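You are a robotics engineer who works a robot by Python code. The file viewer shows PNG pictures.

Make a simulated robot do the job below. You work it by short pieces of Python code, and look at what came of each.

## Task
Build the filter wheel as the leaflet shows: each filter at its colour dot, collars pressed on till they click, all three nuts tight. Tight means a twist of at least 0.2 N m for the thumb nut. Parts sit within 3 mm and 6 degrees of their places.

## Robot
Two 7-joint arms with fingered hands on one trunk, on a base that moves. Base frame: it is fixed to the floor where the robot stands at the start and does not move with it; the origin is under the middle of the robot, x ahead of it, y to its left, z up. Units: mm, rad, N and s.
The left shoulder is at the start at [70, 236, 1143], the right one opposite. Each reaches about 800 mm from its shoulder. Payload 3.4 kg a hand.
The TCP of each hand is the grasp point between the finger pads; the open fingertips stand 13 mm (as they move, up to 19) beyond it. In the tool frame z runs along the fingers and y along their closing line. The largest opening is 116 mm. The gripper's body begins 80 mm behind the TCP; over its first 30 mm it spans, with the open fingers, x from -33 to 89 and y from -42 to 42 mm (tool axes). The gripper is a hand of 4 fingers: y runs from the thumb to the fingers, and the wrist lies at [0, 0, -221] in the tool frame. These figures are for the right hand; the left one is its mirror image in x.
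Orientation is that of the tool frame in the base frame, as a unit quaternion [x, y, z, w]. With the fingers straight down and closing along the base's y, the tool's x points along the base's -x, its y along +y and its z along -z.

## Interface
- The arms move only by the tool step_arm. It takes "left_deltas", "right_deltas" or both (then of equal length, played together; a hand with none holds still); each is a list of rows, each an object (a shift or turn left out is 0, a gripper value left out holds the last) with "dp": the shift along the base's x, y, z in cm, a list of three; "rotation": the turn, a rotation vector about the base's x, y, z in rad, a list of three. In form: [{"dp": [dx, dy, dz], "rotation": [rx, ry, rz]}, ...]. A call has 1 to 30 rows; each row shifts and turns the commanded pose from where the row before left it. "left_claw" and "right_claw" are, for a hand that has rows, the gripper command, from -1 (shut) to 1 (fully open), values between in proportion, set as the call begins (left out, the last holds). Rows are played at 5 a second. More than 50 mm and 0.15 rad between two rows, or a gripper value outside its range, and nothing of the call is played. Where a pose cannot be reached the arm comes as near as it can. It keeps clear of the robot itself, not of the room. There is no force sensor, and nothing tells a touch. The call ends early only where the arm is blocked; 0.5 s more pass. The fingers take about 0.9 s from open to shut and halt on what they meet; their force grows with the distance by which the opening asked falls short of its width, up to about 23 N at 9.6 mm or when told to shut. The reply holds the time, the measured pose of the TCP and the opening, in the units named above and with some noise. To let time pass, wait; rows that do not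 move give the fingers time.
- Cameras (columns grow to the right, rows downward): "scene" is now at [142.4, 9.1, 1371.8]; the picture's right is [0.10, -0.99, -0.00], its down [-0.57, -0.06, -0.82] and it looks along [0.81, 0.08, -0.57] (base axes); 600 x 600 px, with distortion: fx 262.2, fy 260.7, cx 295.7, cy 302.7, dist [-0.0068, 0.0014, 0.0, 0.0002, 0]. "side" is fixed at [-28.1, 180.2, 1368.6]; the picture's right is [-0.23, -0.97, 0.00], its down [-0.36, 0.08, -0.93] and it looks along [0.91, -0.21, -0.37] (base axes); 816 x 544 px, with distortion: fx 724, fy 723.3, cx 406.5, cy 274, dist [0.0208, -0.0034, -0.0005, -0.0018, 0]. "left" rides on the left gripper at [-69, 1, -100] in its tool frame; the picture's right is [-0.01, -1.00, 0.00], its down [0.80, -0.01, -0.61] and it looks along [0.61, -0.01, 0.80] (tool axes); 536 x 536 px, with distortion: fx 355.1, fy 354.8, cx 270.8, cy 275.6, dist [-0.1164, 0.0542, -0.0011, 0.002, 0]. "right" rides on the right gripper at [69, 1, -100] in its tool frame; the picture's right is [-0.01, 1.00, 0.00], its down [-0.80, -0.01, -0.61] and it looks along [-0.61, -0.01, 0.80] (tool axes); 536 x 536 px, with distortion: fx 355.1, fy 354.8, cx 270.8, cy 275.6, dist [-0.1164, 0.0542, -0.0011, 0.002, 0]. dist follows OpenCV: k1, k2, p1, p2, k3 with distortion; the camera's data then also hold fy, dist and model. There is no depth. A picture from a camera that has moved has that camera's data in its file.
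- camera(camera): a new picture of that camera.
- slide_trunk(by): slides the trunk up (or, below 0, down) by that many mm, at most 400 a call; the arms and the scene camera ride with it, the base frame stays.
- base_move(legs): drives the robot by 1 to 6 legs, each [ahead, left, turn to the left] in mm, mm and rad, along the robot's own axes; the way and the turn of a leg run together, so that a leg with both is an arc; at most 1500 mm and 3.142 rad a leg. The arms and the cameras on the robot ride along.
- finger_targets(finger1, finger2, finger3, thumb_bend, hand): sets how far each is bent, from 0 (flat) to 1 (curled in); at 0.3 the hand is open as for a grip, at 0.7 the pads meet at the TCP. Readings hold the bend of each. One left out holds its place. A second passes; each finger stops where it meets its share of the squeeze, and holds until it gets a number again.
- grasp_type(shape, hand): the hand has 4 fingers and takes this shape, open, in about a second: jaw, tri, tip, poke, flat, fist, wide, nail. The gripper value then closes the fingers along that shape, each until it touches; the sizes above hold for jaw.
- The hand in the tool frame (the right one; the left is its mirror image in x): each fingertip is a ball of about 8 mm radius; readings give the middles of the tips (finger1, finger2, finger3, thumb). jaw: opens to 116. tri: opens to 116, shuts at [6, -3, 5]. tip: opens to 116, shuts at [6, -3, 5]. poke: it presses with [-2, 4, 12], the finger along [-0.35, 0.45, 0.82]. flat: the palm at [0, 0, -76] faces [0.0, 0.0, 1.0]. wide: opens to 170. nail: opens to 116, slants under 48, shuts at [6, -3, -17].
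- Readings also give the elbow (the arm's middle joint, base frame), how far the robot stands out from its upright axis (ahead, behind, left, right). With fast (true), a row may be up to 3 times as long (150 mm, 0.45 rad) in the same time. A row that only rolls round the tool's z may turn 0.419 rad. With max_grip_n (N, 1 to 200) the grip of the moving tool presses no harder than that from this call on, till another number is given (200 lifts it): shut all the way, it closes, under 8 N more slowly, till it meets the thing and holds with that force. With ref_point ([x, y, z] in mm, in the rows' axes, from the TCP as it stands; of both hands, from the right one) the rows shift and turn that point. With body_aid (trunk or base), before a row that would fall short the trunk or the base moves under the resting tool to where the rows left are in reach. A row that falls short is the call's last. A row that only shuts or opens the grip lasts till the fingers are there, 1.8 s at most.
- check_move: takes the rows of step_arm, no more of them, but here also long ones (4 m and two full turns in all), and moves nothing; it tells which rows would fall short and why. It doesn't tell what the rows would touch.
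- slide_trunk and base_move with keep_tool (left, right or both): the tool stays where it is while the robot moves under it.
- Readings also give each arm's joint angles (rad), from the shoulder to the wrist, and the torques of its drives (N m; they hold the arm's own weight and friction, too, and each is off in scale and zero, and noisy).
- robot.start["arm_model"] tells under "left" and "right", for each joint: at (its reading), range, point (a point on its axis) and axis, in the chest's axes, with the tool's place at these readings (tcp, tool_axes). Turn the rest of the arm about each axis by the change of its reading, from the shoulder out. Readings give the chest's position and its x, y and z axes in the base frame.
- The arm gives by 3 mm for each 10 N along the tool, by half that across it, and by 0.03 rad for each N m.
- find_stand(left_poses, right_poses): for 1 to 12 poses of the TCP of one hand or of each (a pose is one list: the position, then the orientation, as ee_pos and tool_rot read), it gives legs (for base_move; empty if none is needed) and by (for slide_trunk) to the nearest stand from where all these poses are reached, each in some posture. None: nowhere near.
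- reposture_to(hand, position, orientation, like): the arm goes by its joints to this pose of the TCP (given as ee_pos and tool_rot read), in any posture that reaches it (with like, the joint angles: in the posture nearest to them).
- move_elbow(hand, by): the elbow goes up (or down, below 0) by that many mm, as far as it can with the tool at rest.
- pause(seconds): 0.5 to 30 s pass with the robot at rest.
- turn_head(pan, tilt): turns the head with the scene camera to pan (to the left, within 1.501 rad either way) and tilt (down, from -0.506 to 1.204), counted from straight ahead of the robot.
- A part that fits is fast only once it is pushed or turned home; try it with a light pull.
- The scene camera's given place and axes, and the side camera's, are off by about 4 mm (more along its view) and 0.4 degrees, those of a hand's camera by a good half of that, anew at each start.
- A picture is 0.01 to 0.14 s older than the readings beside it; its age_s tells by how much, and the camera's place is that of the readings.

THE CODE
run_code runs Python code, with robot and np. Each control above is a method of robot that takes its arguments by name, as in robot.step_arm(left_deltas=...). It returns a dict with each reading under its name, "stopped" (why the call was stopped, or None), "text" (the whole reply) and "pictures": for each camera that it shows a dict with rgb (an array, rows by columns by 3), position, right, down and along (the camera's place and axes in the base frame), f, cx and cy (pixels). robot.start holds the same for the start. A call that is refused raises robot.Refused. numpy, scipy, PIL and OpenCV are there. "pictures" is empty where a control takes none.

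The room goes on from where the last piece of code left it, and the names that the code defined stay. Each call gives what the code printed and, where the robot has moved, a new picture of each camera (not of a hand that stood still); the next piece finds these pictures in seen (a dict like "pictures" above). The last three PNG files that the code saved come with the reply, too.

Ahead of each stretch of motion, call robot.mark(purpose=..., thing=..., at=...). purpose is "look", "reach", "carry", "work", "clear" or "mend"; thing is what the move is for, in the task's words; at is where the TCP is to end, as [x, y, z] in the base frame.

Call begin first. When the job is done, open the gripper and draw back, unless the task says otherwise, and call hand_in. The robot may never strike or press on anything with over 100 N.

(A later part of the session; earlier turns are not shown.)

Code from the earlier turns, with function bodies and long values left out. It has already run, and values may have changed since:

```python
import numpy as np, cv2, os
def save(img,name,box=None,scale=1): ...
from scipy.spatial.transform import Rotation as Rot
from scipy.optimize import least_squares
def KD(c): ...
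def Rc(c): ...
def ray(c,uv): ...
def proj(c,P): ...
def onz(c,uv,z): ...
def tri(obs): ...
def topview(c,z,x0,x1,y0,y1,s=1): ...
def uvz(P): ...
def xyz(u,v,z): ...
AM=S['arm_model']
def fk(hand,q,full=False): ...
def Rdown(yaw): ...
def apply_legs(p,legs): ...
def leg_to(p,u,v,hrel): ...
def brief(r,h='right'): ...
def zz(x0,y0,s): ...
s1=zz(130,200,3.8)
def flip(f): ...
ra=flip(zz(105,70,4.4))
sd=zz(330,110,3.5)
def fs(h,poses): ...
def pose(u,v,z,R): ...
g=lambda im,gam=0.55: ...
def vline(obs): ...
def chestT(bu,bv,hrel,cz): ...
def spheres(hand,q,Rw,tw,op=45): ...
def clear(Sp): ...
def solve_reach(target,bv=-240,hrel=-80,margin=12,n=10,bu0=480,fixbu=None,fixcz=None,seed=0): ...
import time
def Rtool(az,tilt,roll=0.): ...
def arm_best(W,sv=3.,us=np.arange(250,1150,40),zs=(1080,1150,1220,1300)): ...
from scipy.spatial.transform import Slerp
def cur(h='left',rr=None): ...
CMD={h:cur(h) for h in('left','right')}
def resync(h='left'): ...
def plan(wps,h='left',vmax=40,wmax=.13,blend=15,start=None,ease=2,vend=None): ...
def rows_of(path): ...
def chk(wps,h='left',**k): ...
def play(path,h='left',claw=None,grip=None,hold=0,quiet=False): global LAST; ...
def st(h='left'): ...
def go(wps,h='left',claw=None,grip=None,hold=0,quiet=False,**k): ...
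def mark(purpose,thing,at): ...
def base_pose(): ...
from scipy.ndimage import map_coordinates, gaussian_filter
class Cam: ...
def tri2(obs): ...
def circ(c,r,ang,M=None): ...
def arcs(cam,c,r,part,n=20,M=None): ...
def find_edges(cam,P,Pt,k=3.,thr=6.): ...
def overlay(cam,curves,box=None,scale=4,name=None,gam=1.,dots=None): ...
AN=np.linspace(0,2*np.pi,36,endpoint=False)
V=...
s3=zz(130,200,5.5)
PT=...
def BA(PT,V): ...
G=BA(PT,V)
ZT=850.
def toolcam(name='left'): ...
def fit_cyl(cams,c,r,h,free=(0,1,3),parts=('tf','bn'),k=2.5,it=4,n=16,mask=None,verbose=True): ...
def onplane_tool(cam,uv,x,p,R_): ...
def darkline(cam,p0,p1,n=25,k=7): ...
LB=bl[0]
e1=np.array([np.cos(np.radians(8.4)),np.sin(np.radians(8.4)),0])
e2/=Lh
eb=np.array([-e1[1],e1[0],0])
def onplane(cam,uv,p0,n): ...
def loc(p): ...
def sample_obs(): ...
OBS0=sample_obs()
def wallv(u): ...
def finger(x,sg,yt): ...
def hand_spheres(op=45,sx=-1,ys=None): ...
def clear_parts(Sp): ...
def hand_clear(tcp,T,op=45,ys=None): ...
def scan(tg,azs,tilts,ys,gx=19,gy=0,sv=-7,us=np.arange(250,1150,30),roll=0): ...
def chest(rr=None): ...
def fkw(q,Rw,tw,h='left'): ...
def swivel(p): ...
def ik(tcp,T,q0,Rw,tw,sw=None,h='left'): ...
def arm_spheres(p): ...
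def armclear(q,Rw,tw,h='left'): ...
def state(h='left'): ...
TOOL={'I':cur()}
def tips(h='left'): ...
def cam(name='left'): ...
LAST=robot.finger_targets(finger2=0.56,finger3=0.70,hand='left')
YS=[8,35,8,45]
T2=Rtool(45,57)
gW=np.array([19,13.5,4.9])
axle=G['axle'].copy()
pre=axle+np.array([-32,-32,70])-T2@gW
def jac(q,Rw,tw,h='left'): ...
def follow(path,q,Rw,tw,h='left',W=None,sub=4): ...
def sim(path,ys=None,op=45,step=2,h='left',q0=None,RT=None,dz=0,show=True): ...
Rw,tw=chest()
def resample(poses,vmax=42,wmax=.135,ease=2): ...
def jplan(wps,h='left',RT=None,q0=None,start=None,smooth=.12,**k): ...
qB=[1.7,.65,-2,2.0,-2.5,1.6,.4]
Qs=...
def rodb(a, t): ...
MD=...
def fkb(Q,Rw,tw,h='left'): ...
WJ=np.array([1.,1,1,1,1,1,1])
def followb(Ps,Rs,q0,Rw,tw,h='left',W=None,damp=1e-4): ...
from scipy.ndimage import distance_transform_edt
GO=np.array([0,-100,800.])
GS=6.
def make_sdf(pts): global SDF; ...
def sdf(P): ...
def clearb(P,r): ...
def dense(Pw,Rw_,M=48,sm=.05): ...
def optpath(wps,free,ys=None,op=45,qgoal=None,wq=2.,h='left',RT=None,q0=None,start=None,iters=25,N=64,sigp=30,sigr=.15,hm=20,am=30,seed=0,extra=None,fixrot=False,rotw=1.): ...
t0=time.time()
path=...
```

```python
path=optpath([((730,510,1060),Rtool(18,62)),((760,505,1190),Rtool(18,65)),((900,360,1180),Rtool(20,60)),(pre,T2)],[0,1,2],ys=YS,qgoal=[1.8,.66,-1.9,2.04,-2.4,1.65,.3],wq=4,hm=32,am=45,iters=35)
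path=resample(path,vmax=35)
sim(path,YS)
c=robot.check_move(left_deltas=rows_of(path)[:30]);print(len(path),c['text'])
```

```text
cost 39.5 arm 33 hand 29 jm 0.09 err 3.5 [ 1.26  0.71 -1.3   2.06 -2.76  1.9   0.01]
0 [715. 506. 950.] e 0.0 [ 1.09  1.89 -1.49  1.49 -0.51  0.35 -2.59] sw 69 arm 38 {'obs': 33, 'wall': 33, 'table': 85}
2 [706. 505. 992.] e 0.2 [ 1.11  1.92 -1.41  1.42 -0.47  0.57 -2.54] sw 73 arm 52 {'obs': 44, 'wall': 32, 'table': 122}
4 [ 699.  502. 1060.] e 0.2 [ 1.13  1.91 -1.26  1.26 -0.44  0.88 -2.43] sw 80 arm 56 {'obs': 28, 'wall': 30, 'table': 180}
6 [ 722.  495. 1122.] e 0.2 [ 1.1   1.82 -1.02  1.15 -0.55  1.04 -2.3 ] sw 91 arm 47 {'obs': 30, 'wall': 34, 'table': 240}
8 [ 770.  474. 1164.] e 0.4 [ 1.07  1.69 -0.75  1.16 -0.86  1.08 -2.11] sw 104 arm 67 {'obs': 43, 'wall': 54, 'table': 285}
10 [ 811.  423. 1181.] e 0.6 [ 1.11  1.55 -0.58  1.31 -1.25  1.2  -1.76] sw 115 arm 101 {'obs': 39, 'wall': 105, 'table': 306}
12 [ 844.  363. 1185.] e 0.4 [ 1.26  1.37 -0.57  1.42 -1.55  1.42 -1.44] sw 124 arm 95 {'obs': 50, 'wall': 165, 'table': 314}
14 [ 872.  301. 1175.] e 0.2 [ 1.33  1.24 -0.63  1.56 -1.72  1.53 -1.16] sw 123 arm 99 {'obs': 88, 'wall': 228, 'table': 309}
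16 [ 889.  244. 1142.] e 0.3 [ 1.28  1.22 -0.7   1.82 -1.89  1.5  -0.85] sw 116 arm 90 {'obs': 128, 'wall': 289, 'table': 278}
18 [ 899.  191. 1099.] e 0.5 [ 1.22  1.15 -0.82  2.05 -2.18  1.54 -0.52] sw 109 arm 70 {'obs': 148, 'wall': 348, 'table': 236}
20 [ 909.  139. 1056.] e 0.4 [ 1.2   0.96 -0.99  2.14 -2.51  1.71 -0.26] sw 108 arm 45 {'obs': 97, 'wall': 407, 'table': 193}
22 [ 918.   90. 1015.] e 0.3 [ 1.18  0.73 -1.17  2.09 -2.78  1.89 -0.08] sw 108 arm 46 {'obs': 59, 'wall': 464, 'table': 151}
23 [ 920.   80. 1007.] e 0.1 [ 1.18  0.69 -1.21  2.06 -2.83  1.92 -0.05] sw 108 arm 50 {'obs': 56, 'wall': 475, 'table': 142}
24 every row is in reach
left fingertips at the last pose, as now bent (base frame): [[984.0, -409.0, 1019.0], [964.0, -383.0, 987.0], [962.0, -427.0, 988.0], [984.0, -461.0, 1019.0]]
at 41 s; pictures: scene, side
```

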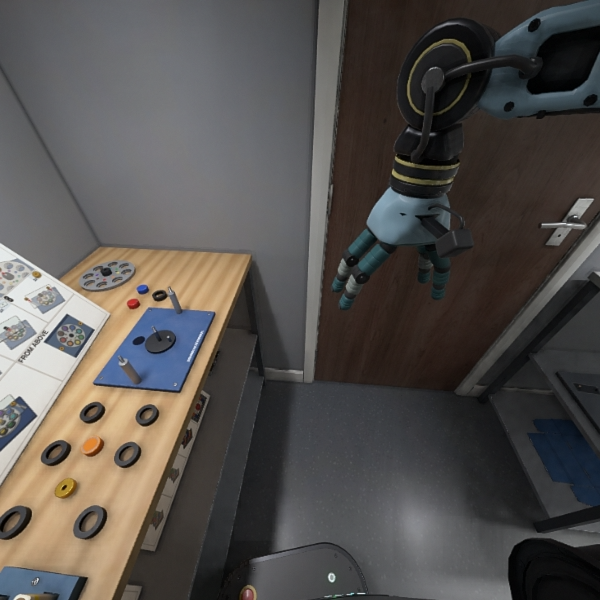

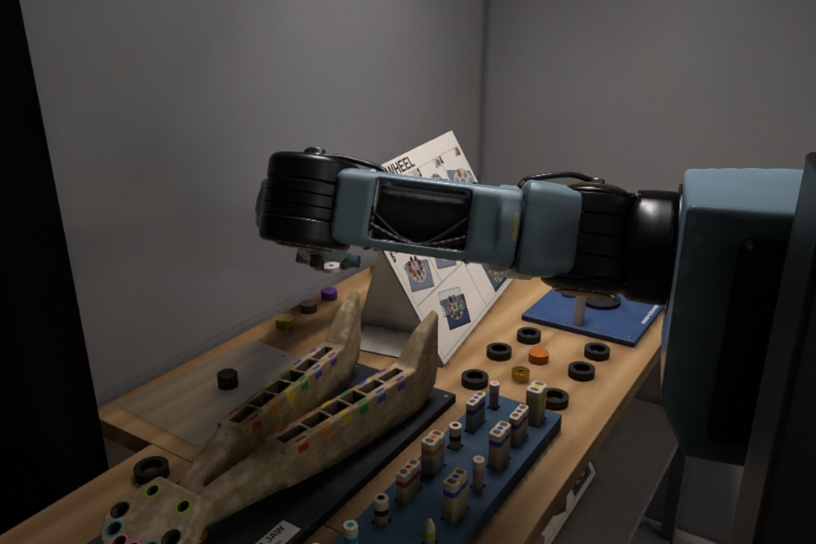

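```python
LOG=[]
_play=play
def play(path,h='left',claw=None,grip=None,hold=0,quiet=False):
    q0=np.array(LAST[h+'_joint angles']);RT=chest()
    r_=_play(path,h,claw,grip,hold,quiet)
    if h=='left' and not r_['stopped']: LOG.append((path,q0,RT,np.array(r_[h+'_joint angles'])))
    return r_
pathA=resample(path[:9],vmax=38);play(pathA);state()
```

```text
t=44.3 tcp [ 770.1  473.1 1162.5] err [ 0.  -0.6 -1.9] [-4. -6. -2.] open 37.8 q [ 1.19  1.68 -0.86  1.17 -0.86  1.08 -2.11] elb [ 381.  261. 1166.] cz 1146.2
swivel 105 armclear 65 fk off [ 2.7 -1.  -2.5] shoulder [ 442.   -5. 1146.] elbow [ 377.  261. 1166.]
at 44 s; pictures: scene, left, side
```

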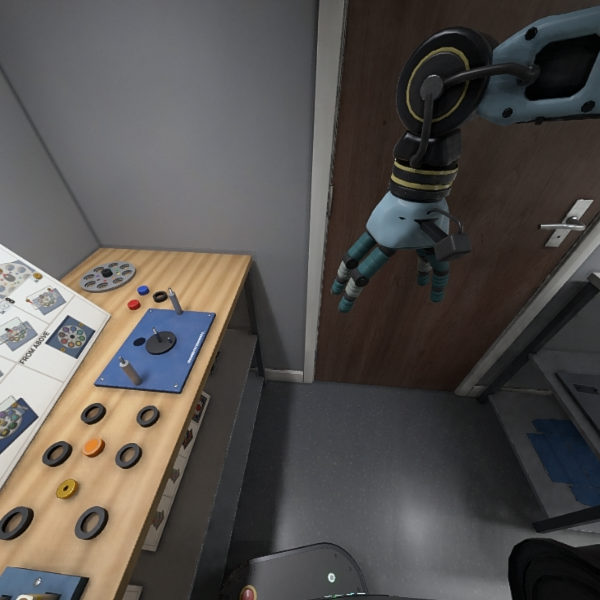

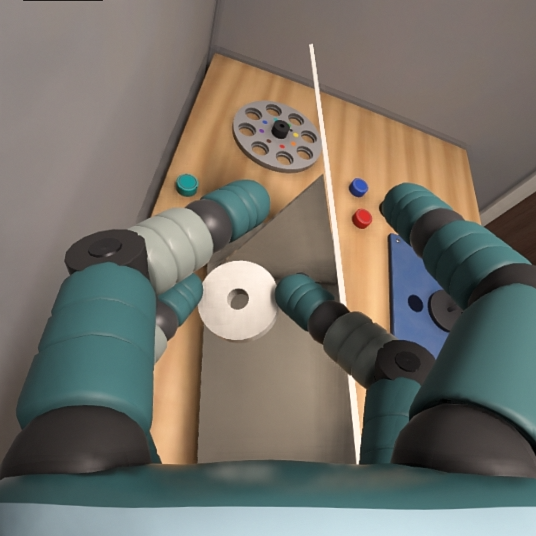

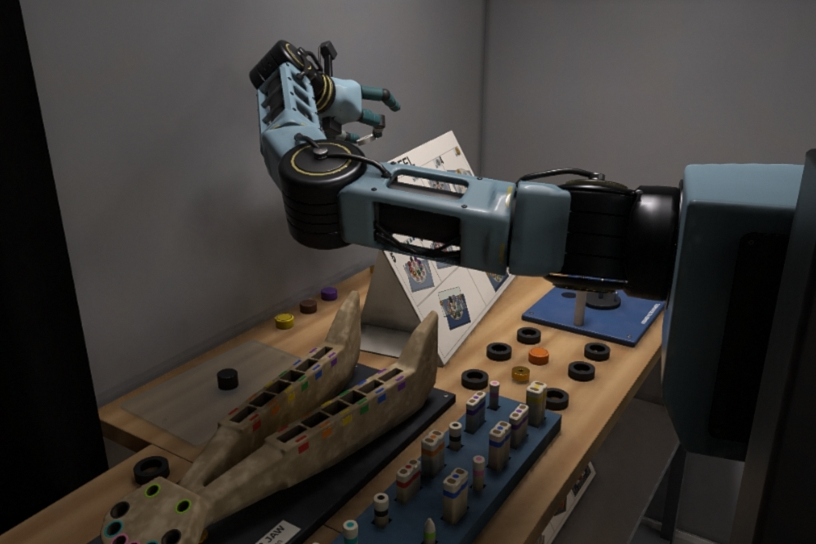

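```python
V['M']=Cam(seen['left'],'left');TOOL['M']=cur()
path=optpath([((880,370,1185),Rtool(20,60)),((915,200,1110),Rtool(35,57)),(pre,T2)],[0,1],ys=YS,qgoal=[1.8,.66,-1.9,2.04,-2.4,1.65,.3],wq=8,hm=35,am=55,iters=25)
sim(path,YS,step=3)
play(path);state()
```

```text
cost 27.8 arm 66 hand 34 jm 0.15 err 0.8 [ 1.39  0.73 -1.44  2.06 -2.67  1.86  0.1 ]
0 [ 770.  474. 1164.] e 0.0 [ 1.19  1.68 -0.86  1.17 -0.86  1.08 -2.11] sw 105 arm 65 {'obs': 43, 'wall': 54, 'table': 285}
3 [ 838.  418. 1192.] e 0.3 [ 1.37  1.37 -0.71  1.07 -1.23  1.33 -1.69] sw 125 arm 80 {'obs': 37, 'wall': 91, 'table': 306}
6 [ 899.  316. 1175.] e 0.5 [ 1.45  1.26 -0.83  1.42 -1.57  1.35 -1.06] sw 119 arm 93 {'obs': 77, 'wall': 196, 'table': 296}
9 [ 931.  210. 1122.] e 0.5 [ 1.53  1.01 -1.03  1.67 -1.97  1.6  -0.47] sw 111 arm 89 {'obs': 166, 'wall': 326, 'table': 260}
12 [ 927.  116. 1043.] e 0.7 [ 1.44  0.85 -1.28  2.   -2.43  1.75 -0.04] sw 100 arm 89 {'obs': 88, 'wall': 433, 'table': 182}
14 [ 920.   80. 1007.] e 0.1 [ 1.39  0.73 -1.44  2.06 -2.67  1.86  0.1 ] sw 97 arm 87 {'obs': 56, 'wall': 475, 'table': 142}
t=48.3 tcp [ 921.2   80.9 1005.6] err [ 1.1  1.  -1.8] [-2. -1.  1.] open 37.7 q [ 1.51  0.74 -1.56  2.06 -2.6   1.82  0.17] elb [ 618.  204. 1130.] cz 1143.0
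swivel 91 armclear 104 fk off [ 3.5  0.4 -2.5] shoulder [ 443.   -7. 1143.] elbow [ 619.  204. 1131.]
at 48 s; pictures: scene, left, side
```

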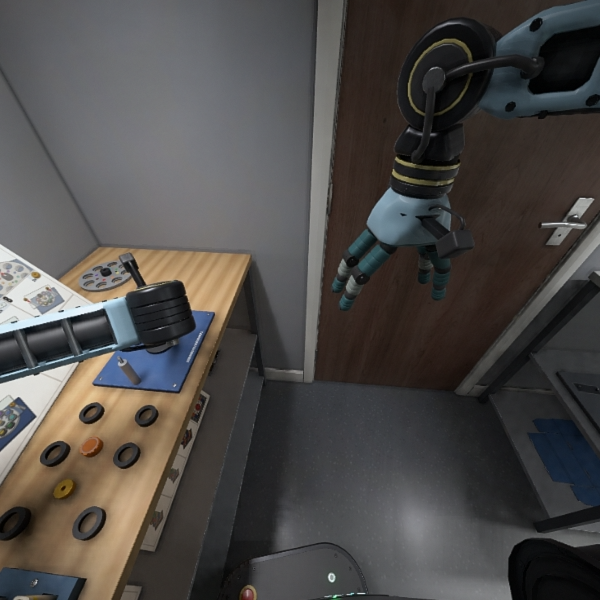

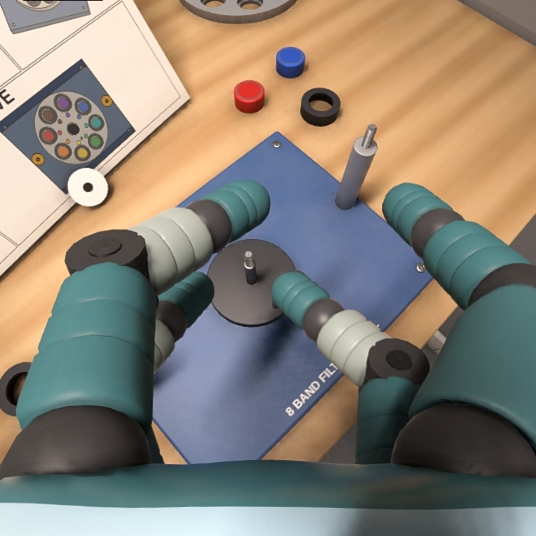

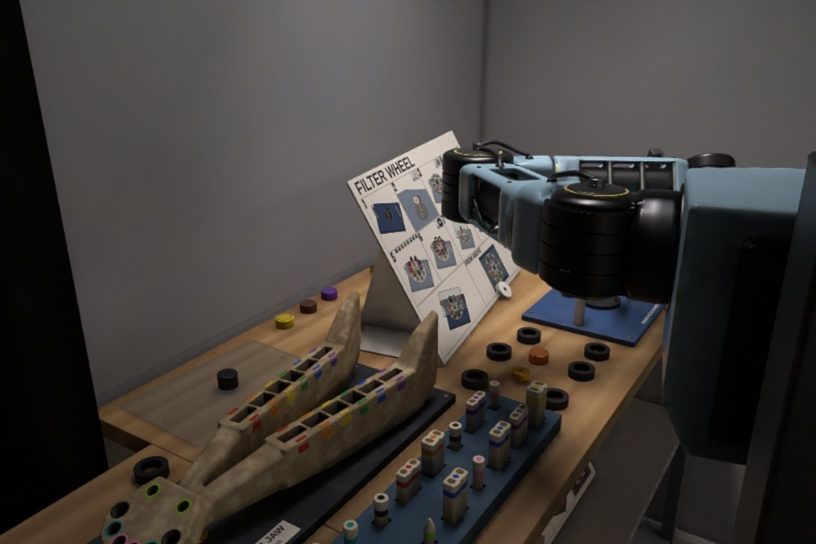

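```python
V['N']=N_=Cam(seen['left'],'left');TOOL['N']=cur();SN=Cam(seen['side'],'side')
print(LAST['left_fingertips'],LAST['left_bend'])
N2=cam()
save(np.hstack([N_.rgb[150:230,40:140],N2.rgb[150:230,40:140]]),'a.png',None,7)
save(SN.rgb,'b.png',(470,260,540,320),12)
save(N_.rgb,'c.png',(170,40,440,340),4)
print(tri2([(N_,(87.7,187.3)),(SN,(503.5,289))]))
```

```text
[[-19.4, 7.8, 4.6], [18.4, 30.2, 5.7], [18.9, -7.9, 4.4], [-18.6, -44.5, 5.0]] [0.7, 0.55, 0.7, 0.45]
(array([895.72, 278.88, 865.74]), [array([-0.8, -0.9]), array([0.4, 0.4])])
at 48 s; pictures: a.png, b.png, c.png
```

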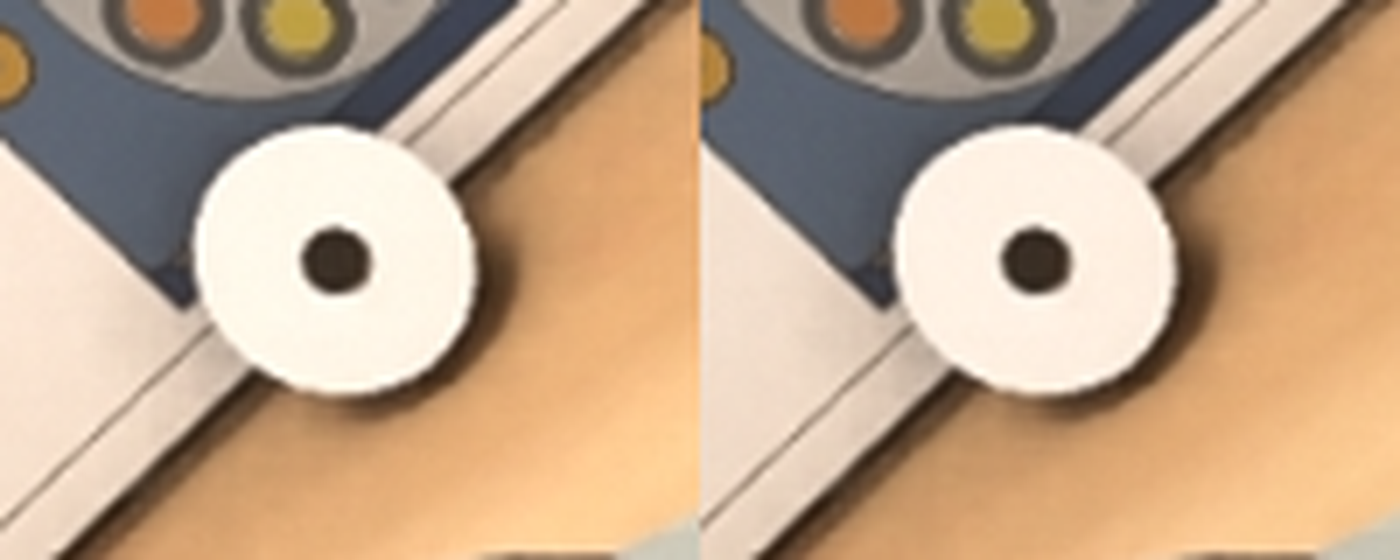

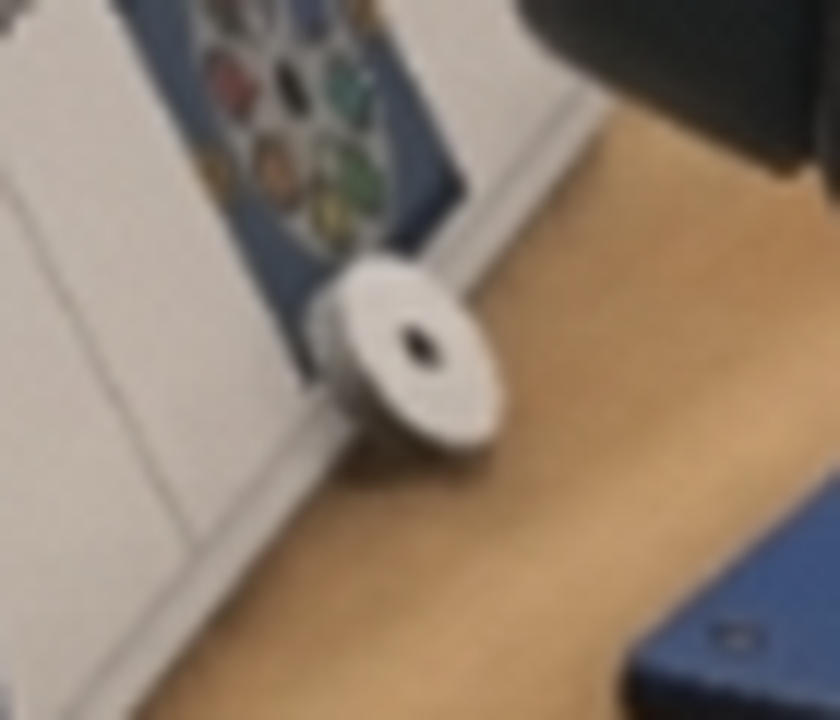

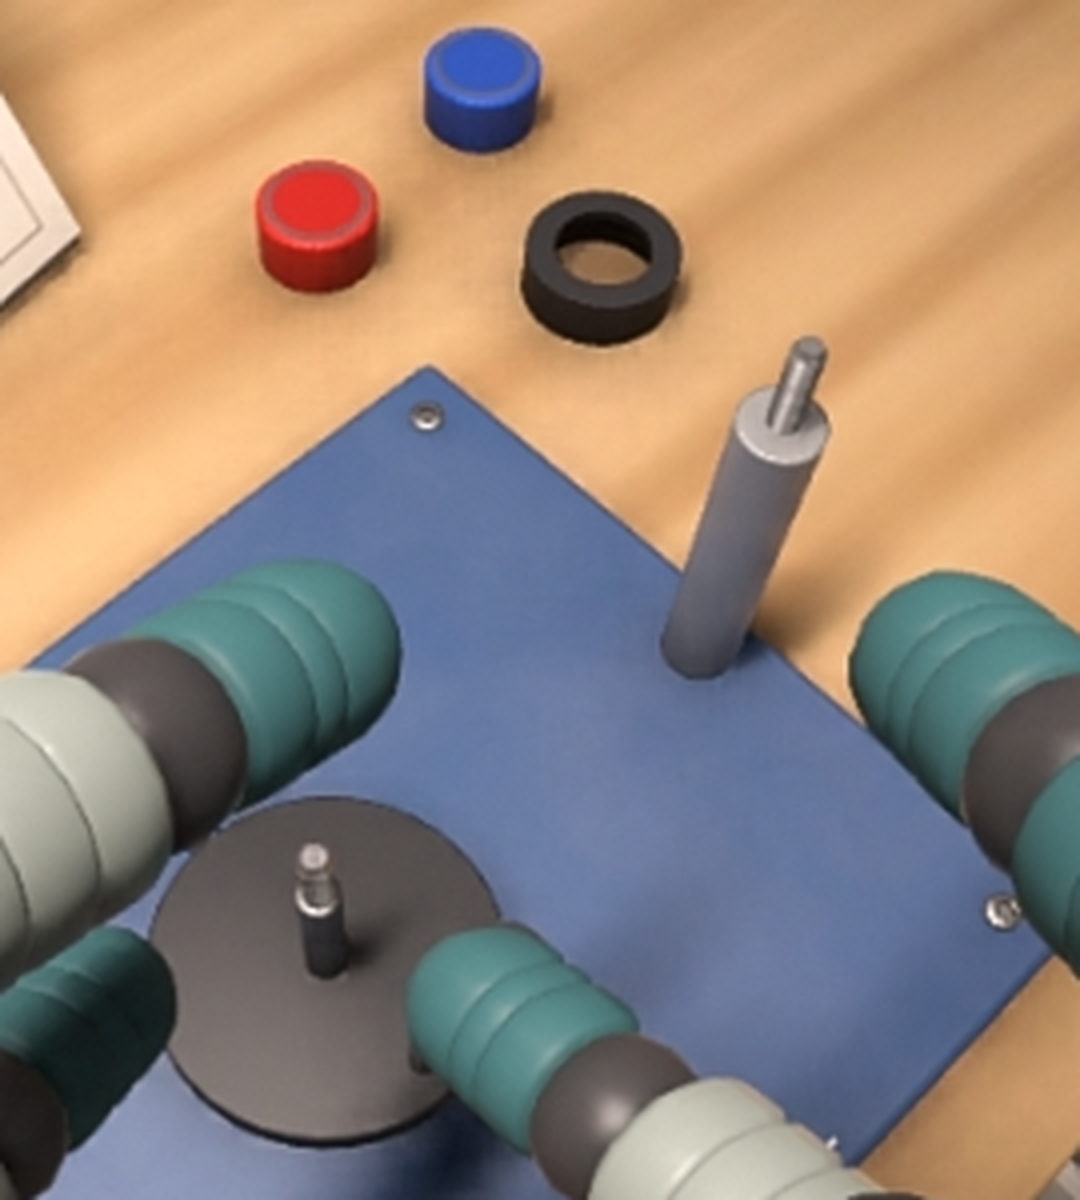

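```python
nc=zz(170,40,4)
for k,uv in {'blue':(482,66),'red':(317,200),'postR':(811,348),'axle':(313,857),'scrBR':(427,415),'scrFR':(1002,911)}.items(): PT[k]['N']=nc(*uv)
PT['leaf br']={'A':sd(667,555),'C':s1(1028,455),'D':ra(1362,903),'S3':s3(457,543),'N':nc(80,233)}
PT['collarR']={'N':nc(603,246),'A':sd(891,536),'C':s1(1199,530),'S3':s3(674,503)}
PT['teal']['M']=(187,182.5);PT['blue']['M']=(359.5,185);PT['red']['M']=(362.5,216);PT['scrBR']['M']=(397,240.5)
PT['green']['J']=zz(140,30,4)(766,111);PT['brass2']['J']=zz(140,30,4)(617,357);PT['washer']['J']=zz(140,30,4)(353,1051)
G.update(BA(PT,V))
def fit_disc(cams,c,nrm,r,k=2.5,it=4,n=40,mask=None,free=(0,1,2,3,4),prior=None,verbose=True,thr=6):
    nrm=np.array(nrm,float);nrm/=np.linalg.norm(nrm);a=np.cross([0,1,0] if abs(nrm[1])<.9 else [1,0,0],nrm);a/=np.linalg.norm(a);M0=np.stack([a,np.cross(nrm,a),nrm],1)
    rs=np.atleast_1d(r);x=np.r_[c,0,0].astype(float);free=list(free)
    Mx=lambda x:M0@Rot.from_rotvec([x[3],x[4],0]).as_matrix()
    ang0=np.linspace(0,2*np.pi,n,endpoint=False)
    for i in range(it):
        obs=[]
        for cm in cams:
            for r_ in rs:
                e,nn,ok=find_edges(cm,circ(x[:3],r_,ang0,Mx(x)),circ(x[:3],r_,ang0+.01,Mx(x)),k if i<2 else min(k,1.8),thr)
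                if mask is not None: ok&=mask(cm,e)
                obs.append((cm,r_,ang0[ok],e[ok],nn[ok]))
        def res(y):
            xx=x.copy();xx[free]=y;o=[((cm.proj(circ(xx[:3],r_,ang,Mx(xx)))-e)*nn).sum(1) for cm,r_,ang,e,nn in obs if len(ang)]
            if prior is not None: o.append(prior(xx))
            return np.concatenate(o)
        s=least_squares(res,x[free],loss='cauchy',f_scale=.3);x[free]=s.x
    if verbose: print(' disc',x[:3].round(2),'n',Mx(x)[:,2].round(3),'med',np.median(np.abs(s.fun)).round(2),len(s.fun))
    return x[:3],Mx(x)
c_=tri2([(N_,(87.6,186.9)),(SN,(504.5,288.5))])[0];print(c_)
cW,MW=fit_disc([N_,N2,SN],c_,-eb*.7+[0,0,.7],[16,4.25])
overlay(N_,[circ(cW,16,AN,MW),circ(cW-6*MW[:,2],16,AN,MW)],(50,150,130,230),8,'a.png');overlay(SN,[circ(cW,16,AN,MW),circ(cW-6*MW[:,2],16,AN,MW)],(480,265,530,315),12,'b.png')
for uv in [(0,277),(60,222),(130,156),(189,99)]: print(loc(N_.onz(uv,856.5)))
print(loc(cW))
```

```text
left [-0.53  1.13 -0.61  0.7  -0.79 -4.2 ]
right [ 0.39 -1.73 -1.09 -3.21  1.4   4.39]
scene [1.5  1.07 1.87 9.17 8.23 5.57]
side [ 1.13 -2.95 -3.83 -3.16 -2.94  1.12]
teal [1037.9  538.   862.8] {}
green [917.4 536.1 865.7] {'J': (-0.0, 0.8)}
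brass2 [873.6 540.5 864.1] {'I': (-0.0, -0.7)}
washer [788.8 537.7 856.6] {'F': (-0.1, 0.7), 'I': (-0.9, -1.2)}
purple [731.6 545.7 863. ] {'G': (0.4, -0.7), 'F': (-0.1, 0.6)}
brown [668.2 541.9 863.7] {}
yellow [600.8 537.3 863.3] {}
brass3 [560.4 396.  863.9] {}
foot [586.2 433.4 853.9] {}
leaf tl [ 593.   392.2 1114.6] {'A': (-0.9, 0.3)}
orange [706.4 134.3 863.3] {'A': (0.2, 0.7), 'R0': (0.7, 0.6), 'F': (-0.1, 0.8), 'E': (0.8, 0.3)}
brass [643.4 135.6 864.1] {}
red [1072.4  262.9  862.5] {}
blue [1135.7  268.4  862.8] {'R3': (0.1, 0.6)}
postL [834.1 119.2 947.9] {}
postR [1043.7  115.   949.4] {'R3': (-0.0, -1.2)}
axle [938.7 116.8 917.6] {}
scrFL [831.9  36.6 863. ] {'D': (0.0, -0.6), 'R3': (0.1, 0.7)}
scrBL [835.3 200.8 862.3] {}
scrFR [1042.1   33.2  863. ] {'C': (-0.8, -0.3)}
scrBR [1045.9  198.1  861.3] {'A': (-0.8, 0.2), 'R3': (-1.1, -0.1), 'M': (0.6, 0.1)}
toothY [524.1  65.  920.5] {}
toothP [524.9 121.3 906.6] {}
gusR [927.7 470.4 846.4] {}
footR [1004.2  494.8  850.5] {}
leaf br [1029.2  304.1  854.4] {'A': (0.4, 0.8)}
collarR [1114.5  206.3  859.7] {}
[896.06 277.27 866.44]
 disc [896.13 276.84 866.16] n [ 0.   -0.72  0.7 ] med 0.2 240
[181.4  -3.7 856.5]
[246.6  -6.3 856.5]
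[332.1  -6.7 856.5]
[416.3  -3.5 856.5]
[283.8  -8.3 866.2]
at 48 s; pictures: a.png, b.png
```

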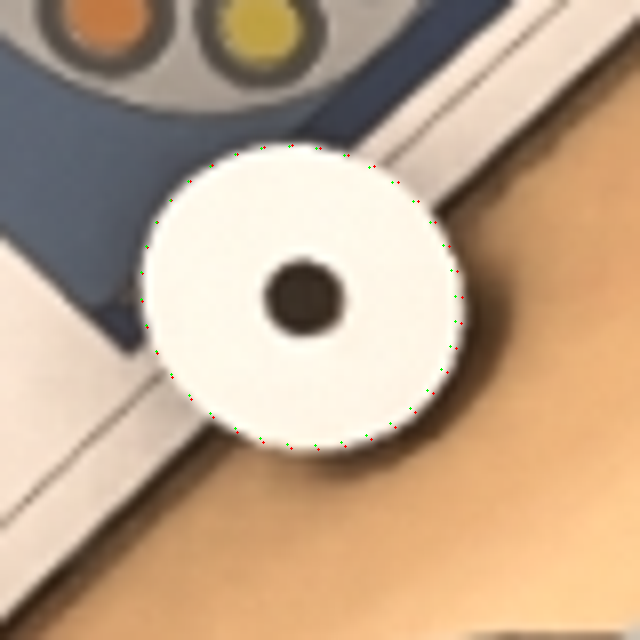

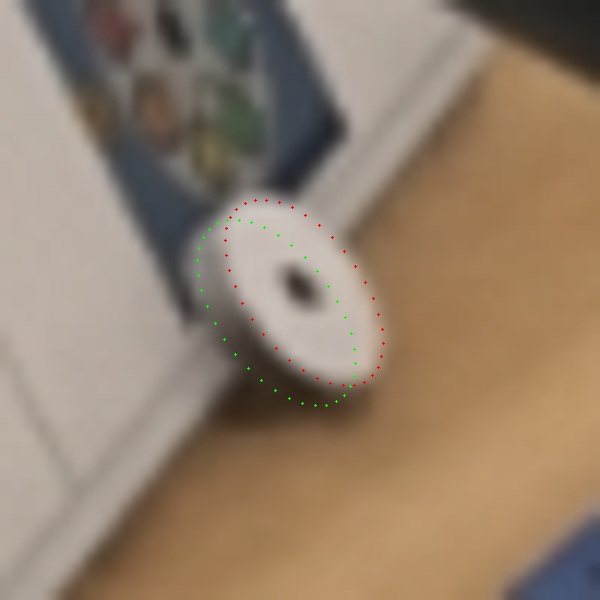

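```python
def line_test(cm,a,b,z,n=24,k=4):
    A3=cm.onz(a,z);B3=cm.onz(b,z);ts=np.linspace(0,1,n)[:,None];P=A3+(B3-A3)*ts
    e,nn,ok=find_edges(cm,P,P+(B3-A3)*.001,k)
    U=cv2.undistortPointsIter(e[ok][:,None],cm.K,cm.D,None,cm.K,(3,50,1e-9))[:,0];c=U.mean(0);u,s,vt=np.linalg.svd(U-c);return ((U-c)@vt[1]).round(1)
print(line_test(N_,(3,272),(186,101),856))
print(line_test(V['D'],(20,17),(530,21),850,40))
print(line_test(V['D'],(45,50),(248,48.5),860))
print(line_test(V['I'],(346,450),(397,30),850))
print(line_test(V['G'],(323,362),(341,97),850))
print(line_test(V['G'],(160,440),(327,3),850,k=3))
```

```text
[ 0.  -0.1 -0.1 -0.3 -0.2 -0.  -0.2 -0.1 -0.1  2.  -0.1 -0.2 -0.2 -0.1 -0.1  0.1 -0.  -0.2 -0.   0.  -0.  -0.2]
[ 0.2 -0.1 -0.  -0.1  0.2  0.   0.1 -0.   0.1  0.   0.   0.  -0.   0.1 -0.1 -0.1 -0.1 -0.1  0.   0.1 -0.  -0.1 -0.1 -0.2 -0.1 -0.1  0.2 -0.1  0.  -0.2 -0.
 -0.   0.2  0.  -0.   0.1 -0.  -0.1  0.1  0.2]
[-0.  -0.  -0.1 -0.1 -0.1  0.  -0.2  0.   0.3  0.2  0.1  0.1 -0.  -0.2  0.   0.3 -0.3 -0.1  0.1  0.3  0.4 -0.1 -0.2 -0.3]
[-0.5 -0.3 -0.1  2.1 -0.3 -0.4 -0.1 -0.3 -0.1 -0.2 -0.  -0.1 -0.3 -0.  -0.1  0.2 -0.1  0.1  0.3  0.2 -0.1  0. ]
[ 0.5  0.1  0.   0.3  0.6 -3.8  0.2  0.3  0.4  0.4  0.4  0.5  0.4  0.2  0.1  0.1  0.1 -0.2 -0.4 -0.   0.3 -0.  -0.4 -0.1]
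[-0.2 -0.2 -0.1 -0.   0.3 -0.3  0.2  0.2  0.  -0.   0.1  0.2  0.2 -0.   0.1  0.   0.2 -0.1 -0.1  0.2 -0.  -0.2 -0.2 -0.1]
at 48 s; pictures: none, as the robot has not moved
```

```python
cs=[]
for i in range(8):
    c=robot.camera(camera='left');cm=Cam(c['pictures']['left'],'left');cs.append(cm)
    sh=cv2.phaseCorrelate(N2.rgb[:150].mean(2).astype('f4'),cm.rgb[:150].mean(2).astype('f4'))[0]
    print(c.get('clock'),cm.p0.round(2),(Rot.from_matrix(cm.R0@N2.R0.T).as_rotvec()*1000).round(1),np.round(sh,2),cm.c['age_s'],c.get('left_ee_pos'))
print(c.keys(),c['text'][:300])
```

```text
None [ 888.26   47.44 1118.1 ] [0. 0. 0.] [-0.    0.01] 0.031 None
None [ 888.26   47.44 1118.1 ] [0. 0. 0.] [ 0.   -0.01] 0.031 None
None [ 888.26   47.44 1118.1 ] [0. 0. 0.] [-0.  0.] 0.031 None
None [ 888.26   47.44 1118.1 ] [0. 0. 0.] [-0.  0.] 0.031 None
None [ 888.26   47.44 1118.1 ] [0. 0. 0.] [0.   0.01] 0.031 None
None [ 888.26   47.44 1118.1 ] [0. 0. 0.] [-0.01  0.01] 0.031 None
None [ 888.26   47.44 1118.1 ] [0. 0. 0.] [-0.01 -0.  ] 0.031 None
None [ 888.26   47.44 1118.1 ] [0. 0. 0.] [-0.  0.] 0.031 None
dict_keys(['stopped', 'text', 'taken', 'pictures']) taken
at 48 s; pictures: none, as the robot has not moved
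```

```python
def claw(op): return op/58-1
T3=Rtool(-86,0);gP=np.array([19,0,5.])
tipc=cW-2.0*MW[:,2];print(tipc, 'dist to leaflet',(tipc-LB)@np.cross(e1,e2))
pre3=tipc+[0,-12,45]-T3@gP
path=optpath([((900,170,990),Rtool(-30,25)),(pre3,T3)],[0],op=42,hm=25,am=45,iters=15)
sim(path,op=42,step=3)
```

```text
[896.12 278.27 864.76] dist to leaflet 9.6315111561257
cost 29.5 arm 89 hand 31 jm 0.00 err 11.7 [ 1.57  0.88 -1.59  1.14 -1.56  1.55 -3.  ]
0 [ 920.   80. 1007.] e 0.0 [ 1.51  0.74 -1.56  2.06 -2.6   1.82  0.17] sw 91 arm 104 {'obs': 57, 'wall': 468, 'table': 144}
3 [ 919.   81. 1007.] e 0.1 [ 1.56  0.85 -1.55  2.11 -2.47  1.65 -0.12] sw 91 arm 98 {'obs': 63, 'wall': 460, 'table': 141}
6 [ 918.   83. 1008.] e 0.2 [ 1.61  0.96 -1.52  2.09 -2.25  1.47 -0.57] sw 91 arm 93 {'obs': 74, 'wall': 451, 'table': 141}
9 [ 917.   84. 1008.] e 0.2 [ 1.65  0.98 -1.5   1.98 -1.98  1.4  -1.07] sw 92 arm 95 {'obs': 82, 'wall': 439, 'table': 145}
12 [ 916.   85. 1008.] e 0.1 [ 1.68  0.92 -1.49  1.8  -1.75  1.46 -1.56] sw 93 arm 103 {'obs': 71, 'wall': 436, 'table': 152}
15 [912. 114. 992.] e 0.1 [ 1.67  0.88 -1.5   1.6  -1.61  1.55 -2.08] sw 93 arm 107 {'obs': 44, 'wall': 414, 'table': 145}
18 [902. 206. 939.] e 0.2 [ 1.59  0.9  -1.55  1.31 -1.57  1.56 -2.76] sw 91 arm 96 {'obs': 48, 'wall': 328, 'table': 99}
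20 [897. 247. 915.] e 311.7 [ 2.23  0.97 -2.44  1.48 -1.22  1.24 -2.97] sw 64 arm 134 {'obs': 33, 'wall': 287, 'table': 78}
at 48 s; pictures: none, as the robot has not moved
```

```python
Rw,tw=chest()
for du in (0,100,200,300):
    for sw in (60,90,110):
        qq,e=ik(tipc-T3@gP,T3,np.array([1.57,.88,-1.59,1.14,-1.56,1.55,-2.9]),Rw,tw+[du,0,0],sw);c,p=armclear(qq,Rw,tw+[du,0,0]);print(du,sw,round(swivel(p)),qq,round(e,1),c)
T4=Rtool(-60,45)
for du in (0,100,200):
    for sw in (60,90):
        qq,e=ik(axle-T4@gP,T4,np.array([1.57,.88,-1.59,1.14,-1.56,1.,-2.5]),Rw,tw+[du,0,0],sw);c,p=armclear(qq,Rw,tw+[du,0,0]);print('place',du,sw,round(swivel(p)),qq,round(e,1),c)
```

```text
0 60 77 [ 1.64  0.86 -1.87  1.15 -1.46  1.35 -3.  ] 13.1 100
0 90 86 [ 1.5   0.88 -1.64  1.14 -1.6   1.43 -3.  ] 12.7 87
0 110 92 [ 1.41  0.88 -1.48  1.15 -1.68  1.48 -3.  ] 13.2 75
100 60 62 [ 2.18  1.08 -2.55  1.59 -1.28  1.16 -3.  ] 0.4 94
100 90 90 [ 1.33  1.24 -1.43  1.58 -1.65  1.48 -2.97] 0.0 53
100 110 107 [ 0.81  1.14 -0.75  1.59 -1.87  1.68 -3.  ] 0.6 36
200 60 60 [-0.18  1.94 -0.21  1.95 -1.35  1.07 -2.99] 0.0 94
200 90 89 [ 2.44  1.64 -2.57  1.95 -1.67  1.47 -2.97] 0.1 55
200 110 89 [ 2.44  1.65 -2.57  1.95 -1.68  1.47 -2.97] 1.1 54
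300 60 66 [ 0.77  2.02 -1.15  2.23 -1.54  1.13 -3.  ] 8.9 102
300 90 77 [ 1.21  1.97 -1.47  2.23 -1.64  1.31 -3.  ] 9.2 102
300 110 84 [ 1.46  1.97 -1.67  2.23 -1.69  1.4  -3.  ] 10.3 95
place 0 60 63 [ 1.91  0.89 -2.28  1.3  -0.39  0.93 -3.  ] 0.2 103
place 0 90 90 [ 1.43  0.99 -1.52  1.3  -0.92  1.09 -2.75] 0.0 72
place 100 60 69 [ 2.27  1.23 -2.57  1.76 -0.58  0.85 -2.91] 0.3 91
place 100 90 90 [ 1.22  1.36 -1.33  1.76 -0.98  1.04 -2.67] 0.0 55
place 200 60 66 [ 0.26  1.88 -0.6   2.09 -0.58  0.82 -3.  ] 0.3 104
place 200 90 90 [ 1.94  1.75 -2.07  2.09 -1.    1.06 -2.71] 0.0 65
at 48 s; pictures: none, as the robot has not moved
```

```python
T3=Rtool(-74,0)
pre3=tipc+[0,-12,40]-T3@gP
path=plan([((905,170,985),Rtool(-25,22)),(pre3,T3)],blend=40)
sim(path,op=42,step=3)
mark('mend','washer',tipc-T3@gP)
play(path,claw=claw(42),grip=8);state();print(LAST['left_fingertips'])
```

```text
0 [ 920.   80. 1007.] e 0.0 [ 1.51  0.74 -1.56  2.06 -2.6   1.82  0.17] sw 91 arm 104 {'obs': 57, 'wall': 468, 'table': 144}
3 [ 917.   98. 1003.] e 0.2 [ 1.54  0.94 -1.53  2.13 -2.46  1.56 -0.12] sw 91 arm 87 {'obs': 54, 'wall': 440, 'table': 140}
6 [913. 123. 997.] e 0.3 [ 1.56  1.13 -1.49  2.08 -2.16  1.28 -0.62] sw 92 arm 88 {'obs': 66, 'wall': 404, 'table': 138}
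9 [909. 148. 990.] e 0.3 [ 1.58  1.19 -1.46  1.88 -1.77  1.2  -1.24] sw 94 arm 93 {'obs': 50, 'wall': 370, 'table': 138}
12 [905. 174. 981.] e 0.2 [ 1.57  1.11 -1.44  1.58 -1.49  1.34 -1.81] sw 95 arm 89 {'obs': 47, 'wall': 333, 'table': 135}
15 [903. 204. 952.] e 0.1 [ 1.56  1.01 -1.48  1.37 -1.49  1.46 -2.26] sw 94 arm 87 {'obs': 51, 'wall': 309, 'table': 109}
18 [902. 235. 922.] e 0.1 [ 1.55  0.89 -1.54  1.17 -1.54  1.54 -2.69] sw 91 arm 93 {'obs': 43, 'wall': 295, 'table': 83}
20 [901. 248. 910.] e 0.0 [ 1.54  0.85 -1.56  1.09 -1.58  1.55 -2.86] sw 90 arm 97 {'obs': 29, 'wall': 287, 'table': 73}
t=52.8 tcp [902.6 249.8 908.8] err [ 1.3  1.8 -1. ] [-2. -1.  0.] open 41.7 q [ 1.54  0.85 -1.57  1.09 -1.57  1.54 -2.86] elb [ 597.  219. 1138.] cz 1145.2
swivel 90 armclear 97 fk off [ 1.8  0.4 -1. ] shoulder [ 443.   -6. 1145.] elbow [ 596.  222. 1140.]
[[-18.4, 28.5, 4.9], [18.4, 30.2, 5.7], [19.5, -29.1, 5.7], [-18.8, -28.6, 4.5]]
at 53 s; pictures: scene, left, side
```

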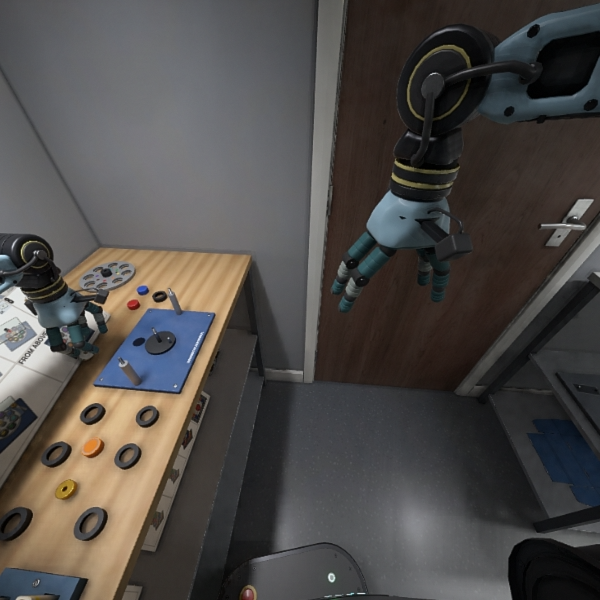

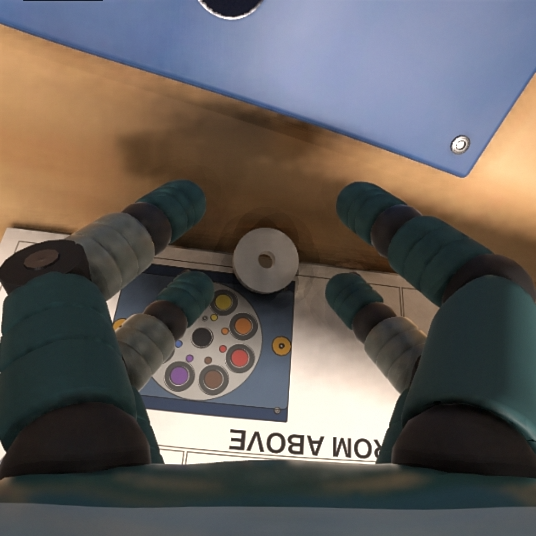

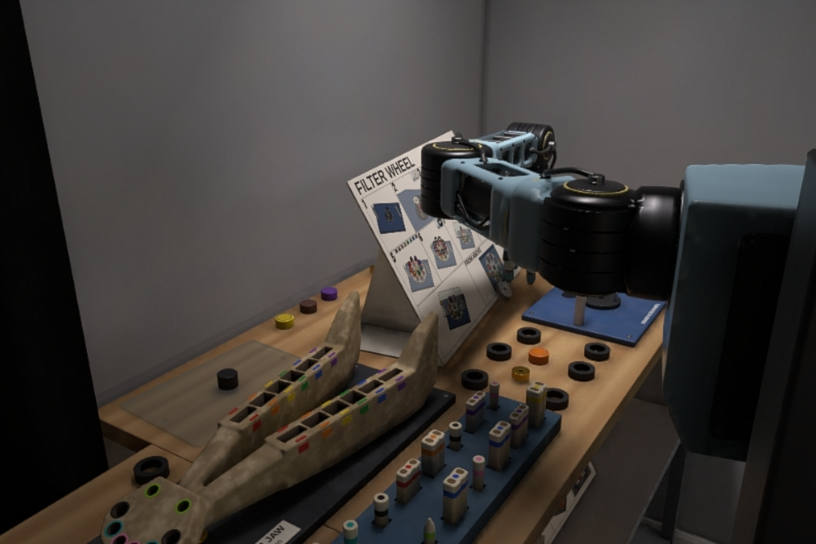

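```python
V['O']=O_=Cam(seen['left'],'left');TOOL['O']=cur()
print(tri2([(N_,(87.6,186.9)),(O_,(265.5,261))]))
c1_,M1=fit_disc([O_],tri2([(N_,(87.6,186.9)),(O_,(265.5,261))])[0],MW[:,2],[16,4.25],k=3.5,thr=3)
c2_,M2=fit_disc([O_,N_],c1_,MW[:,2],[16,4.25],thr=3)
overlay(O_,[circ(c1_,16,AN,M1),circ(c1_,4.25,AN,M1)],(215,210,315,310),8,'a.png',gam=.7)
save(g(O_.rgb[::-1,::-1].copy(),.8),'b.png',(220,90,430,290),5.5)
lp=[tri2([(N_,a),(O_,b)]) for a,b in [((38,159),(281.5,345.5)),((63,102.5),(179,376.5)),((82.5,153),(197,294)),((75,194),(295,279)),((189,99),(8,229))]]
for p_,e_ in lp: print(p_,e_,((p_-LB)@np.cross(e1,e2)).round(1))
```

```text
(array([896.69, 287.67, 854.02]), [array([0.4, 0.1]), array([0.3, 0.5])])
 disc [899.19 281.86 863.07] n [-0.11 -0.85  0.51] med 0.17 53
 disc [896.75 289.68 851.94] n [-0.02 -0.68  0.73] med 0.6 123
[880.21 314.   885.65] [array([-0.4, -0.3]), array([ 0. , -0.7])] -12.4
[926.85 335.95 899.29] [array([-0.5, -1.3]), array([ 1.1, -1.9])] -18.5
[923.51 361.84 812.96] [array([ 6.5, -0.2]), array([6.4, 6.4])] -84.4
[882.84 284.1  864.12] [array([-3.2, -1.4]), array([-1.4, -5.2])] 2.6
[1026.44  299.99  859.74] [array([-0.1, -2.1]), array([ 3.3, -2.4])] 5.0
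at 53 s; pictures: a.png, b.png
```

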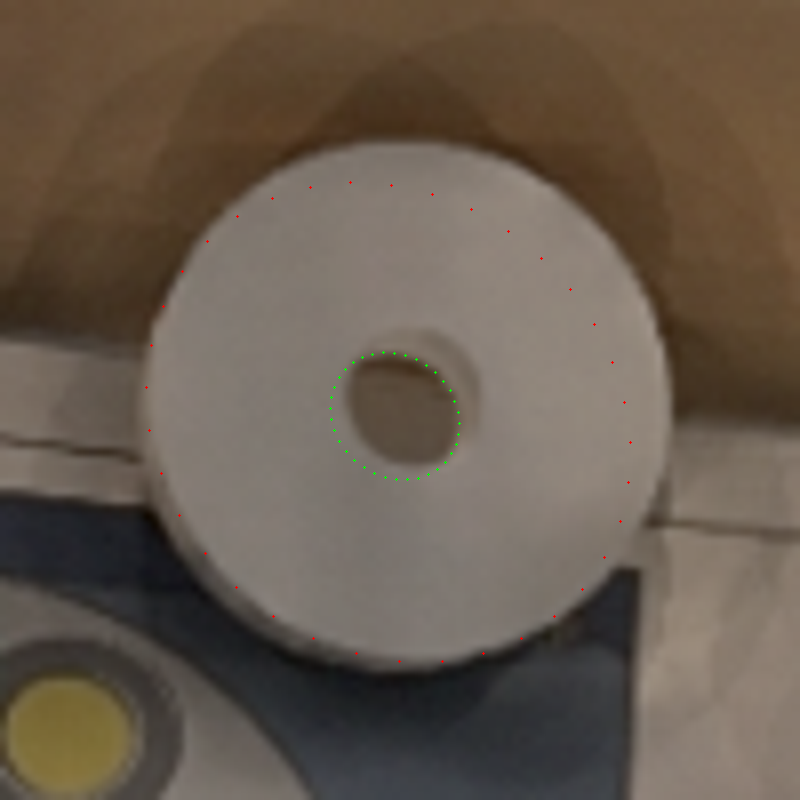

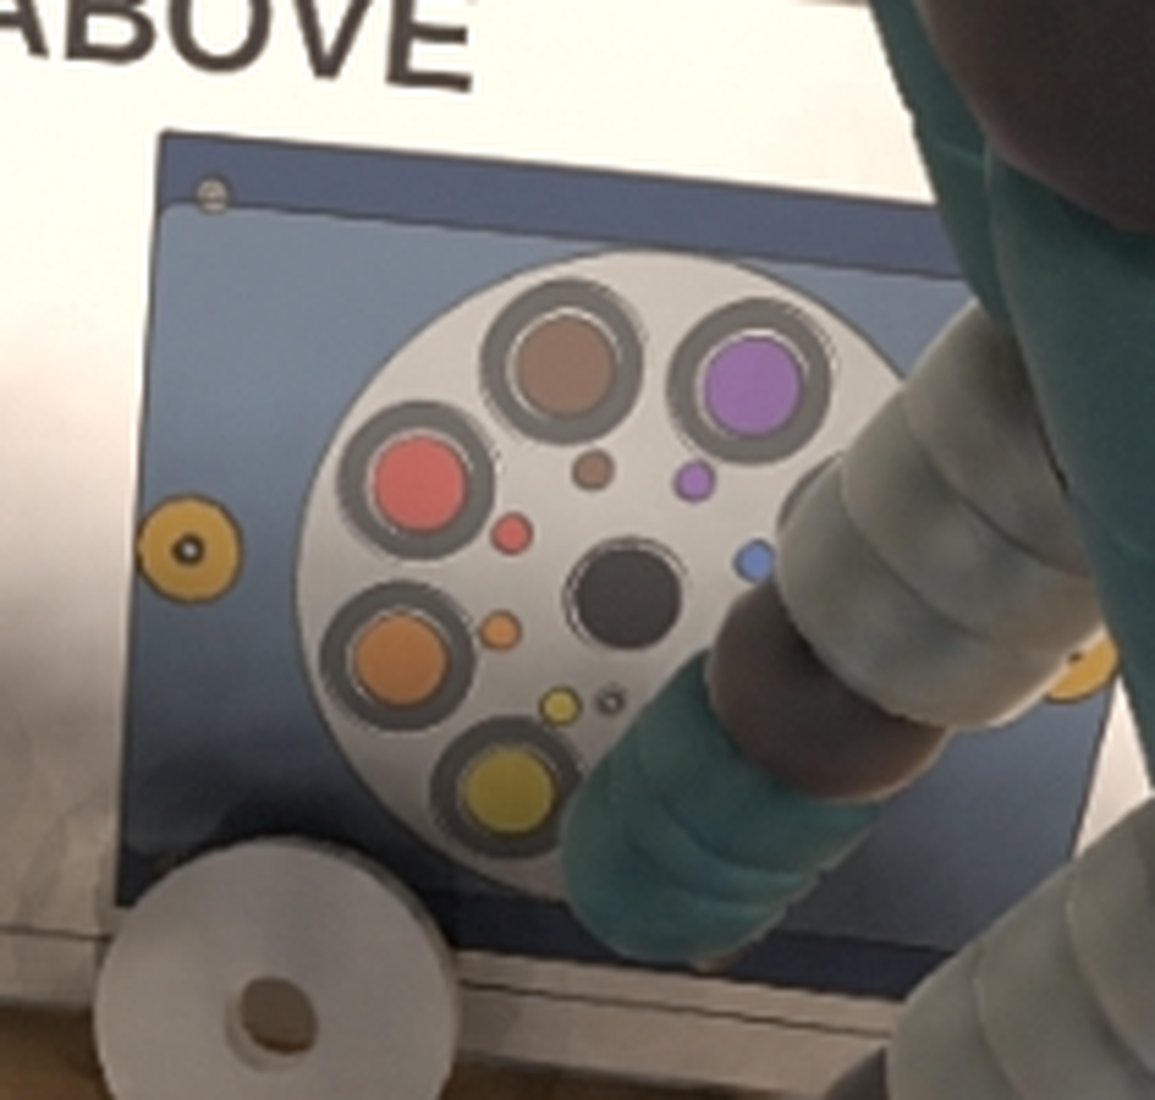

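```python
V['SN']=SN
oa=zz(215,210,8)
save(O_.rgb,'a.png',(430,115,490,185),10);save(N_.rgb,'b.png',(0,50,200,220),6)
print(O_.proj(G['scrBL']),O_.proj(cW),O_.proj(G['leaf br']))
```

```text
[[465.79 144.07]] [[272.74 258.49]] [[ 13.08 227.02]]
at 53 s; pictures: a.png, b.png
```

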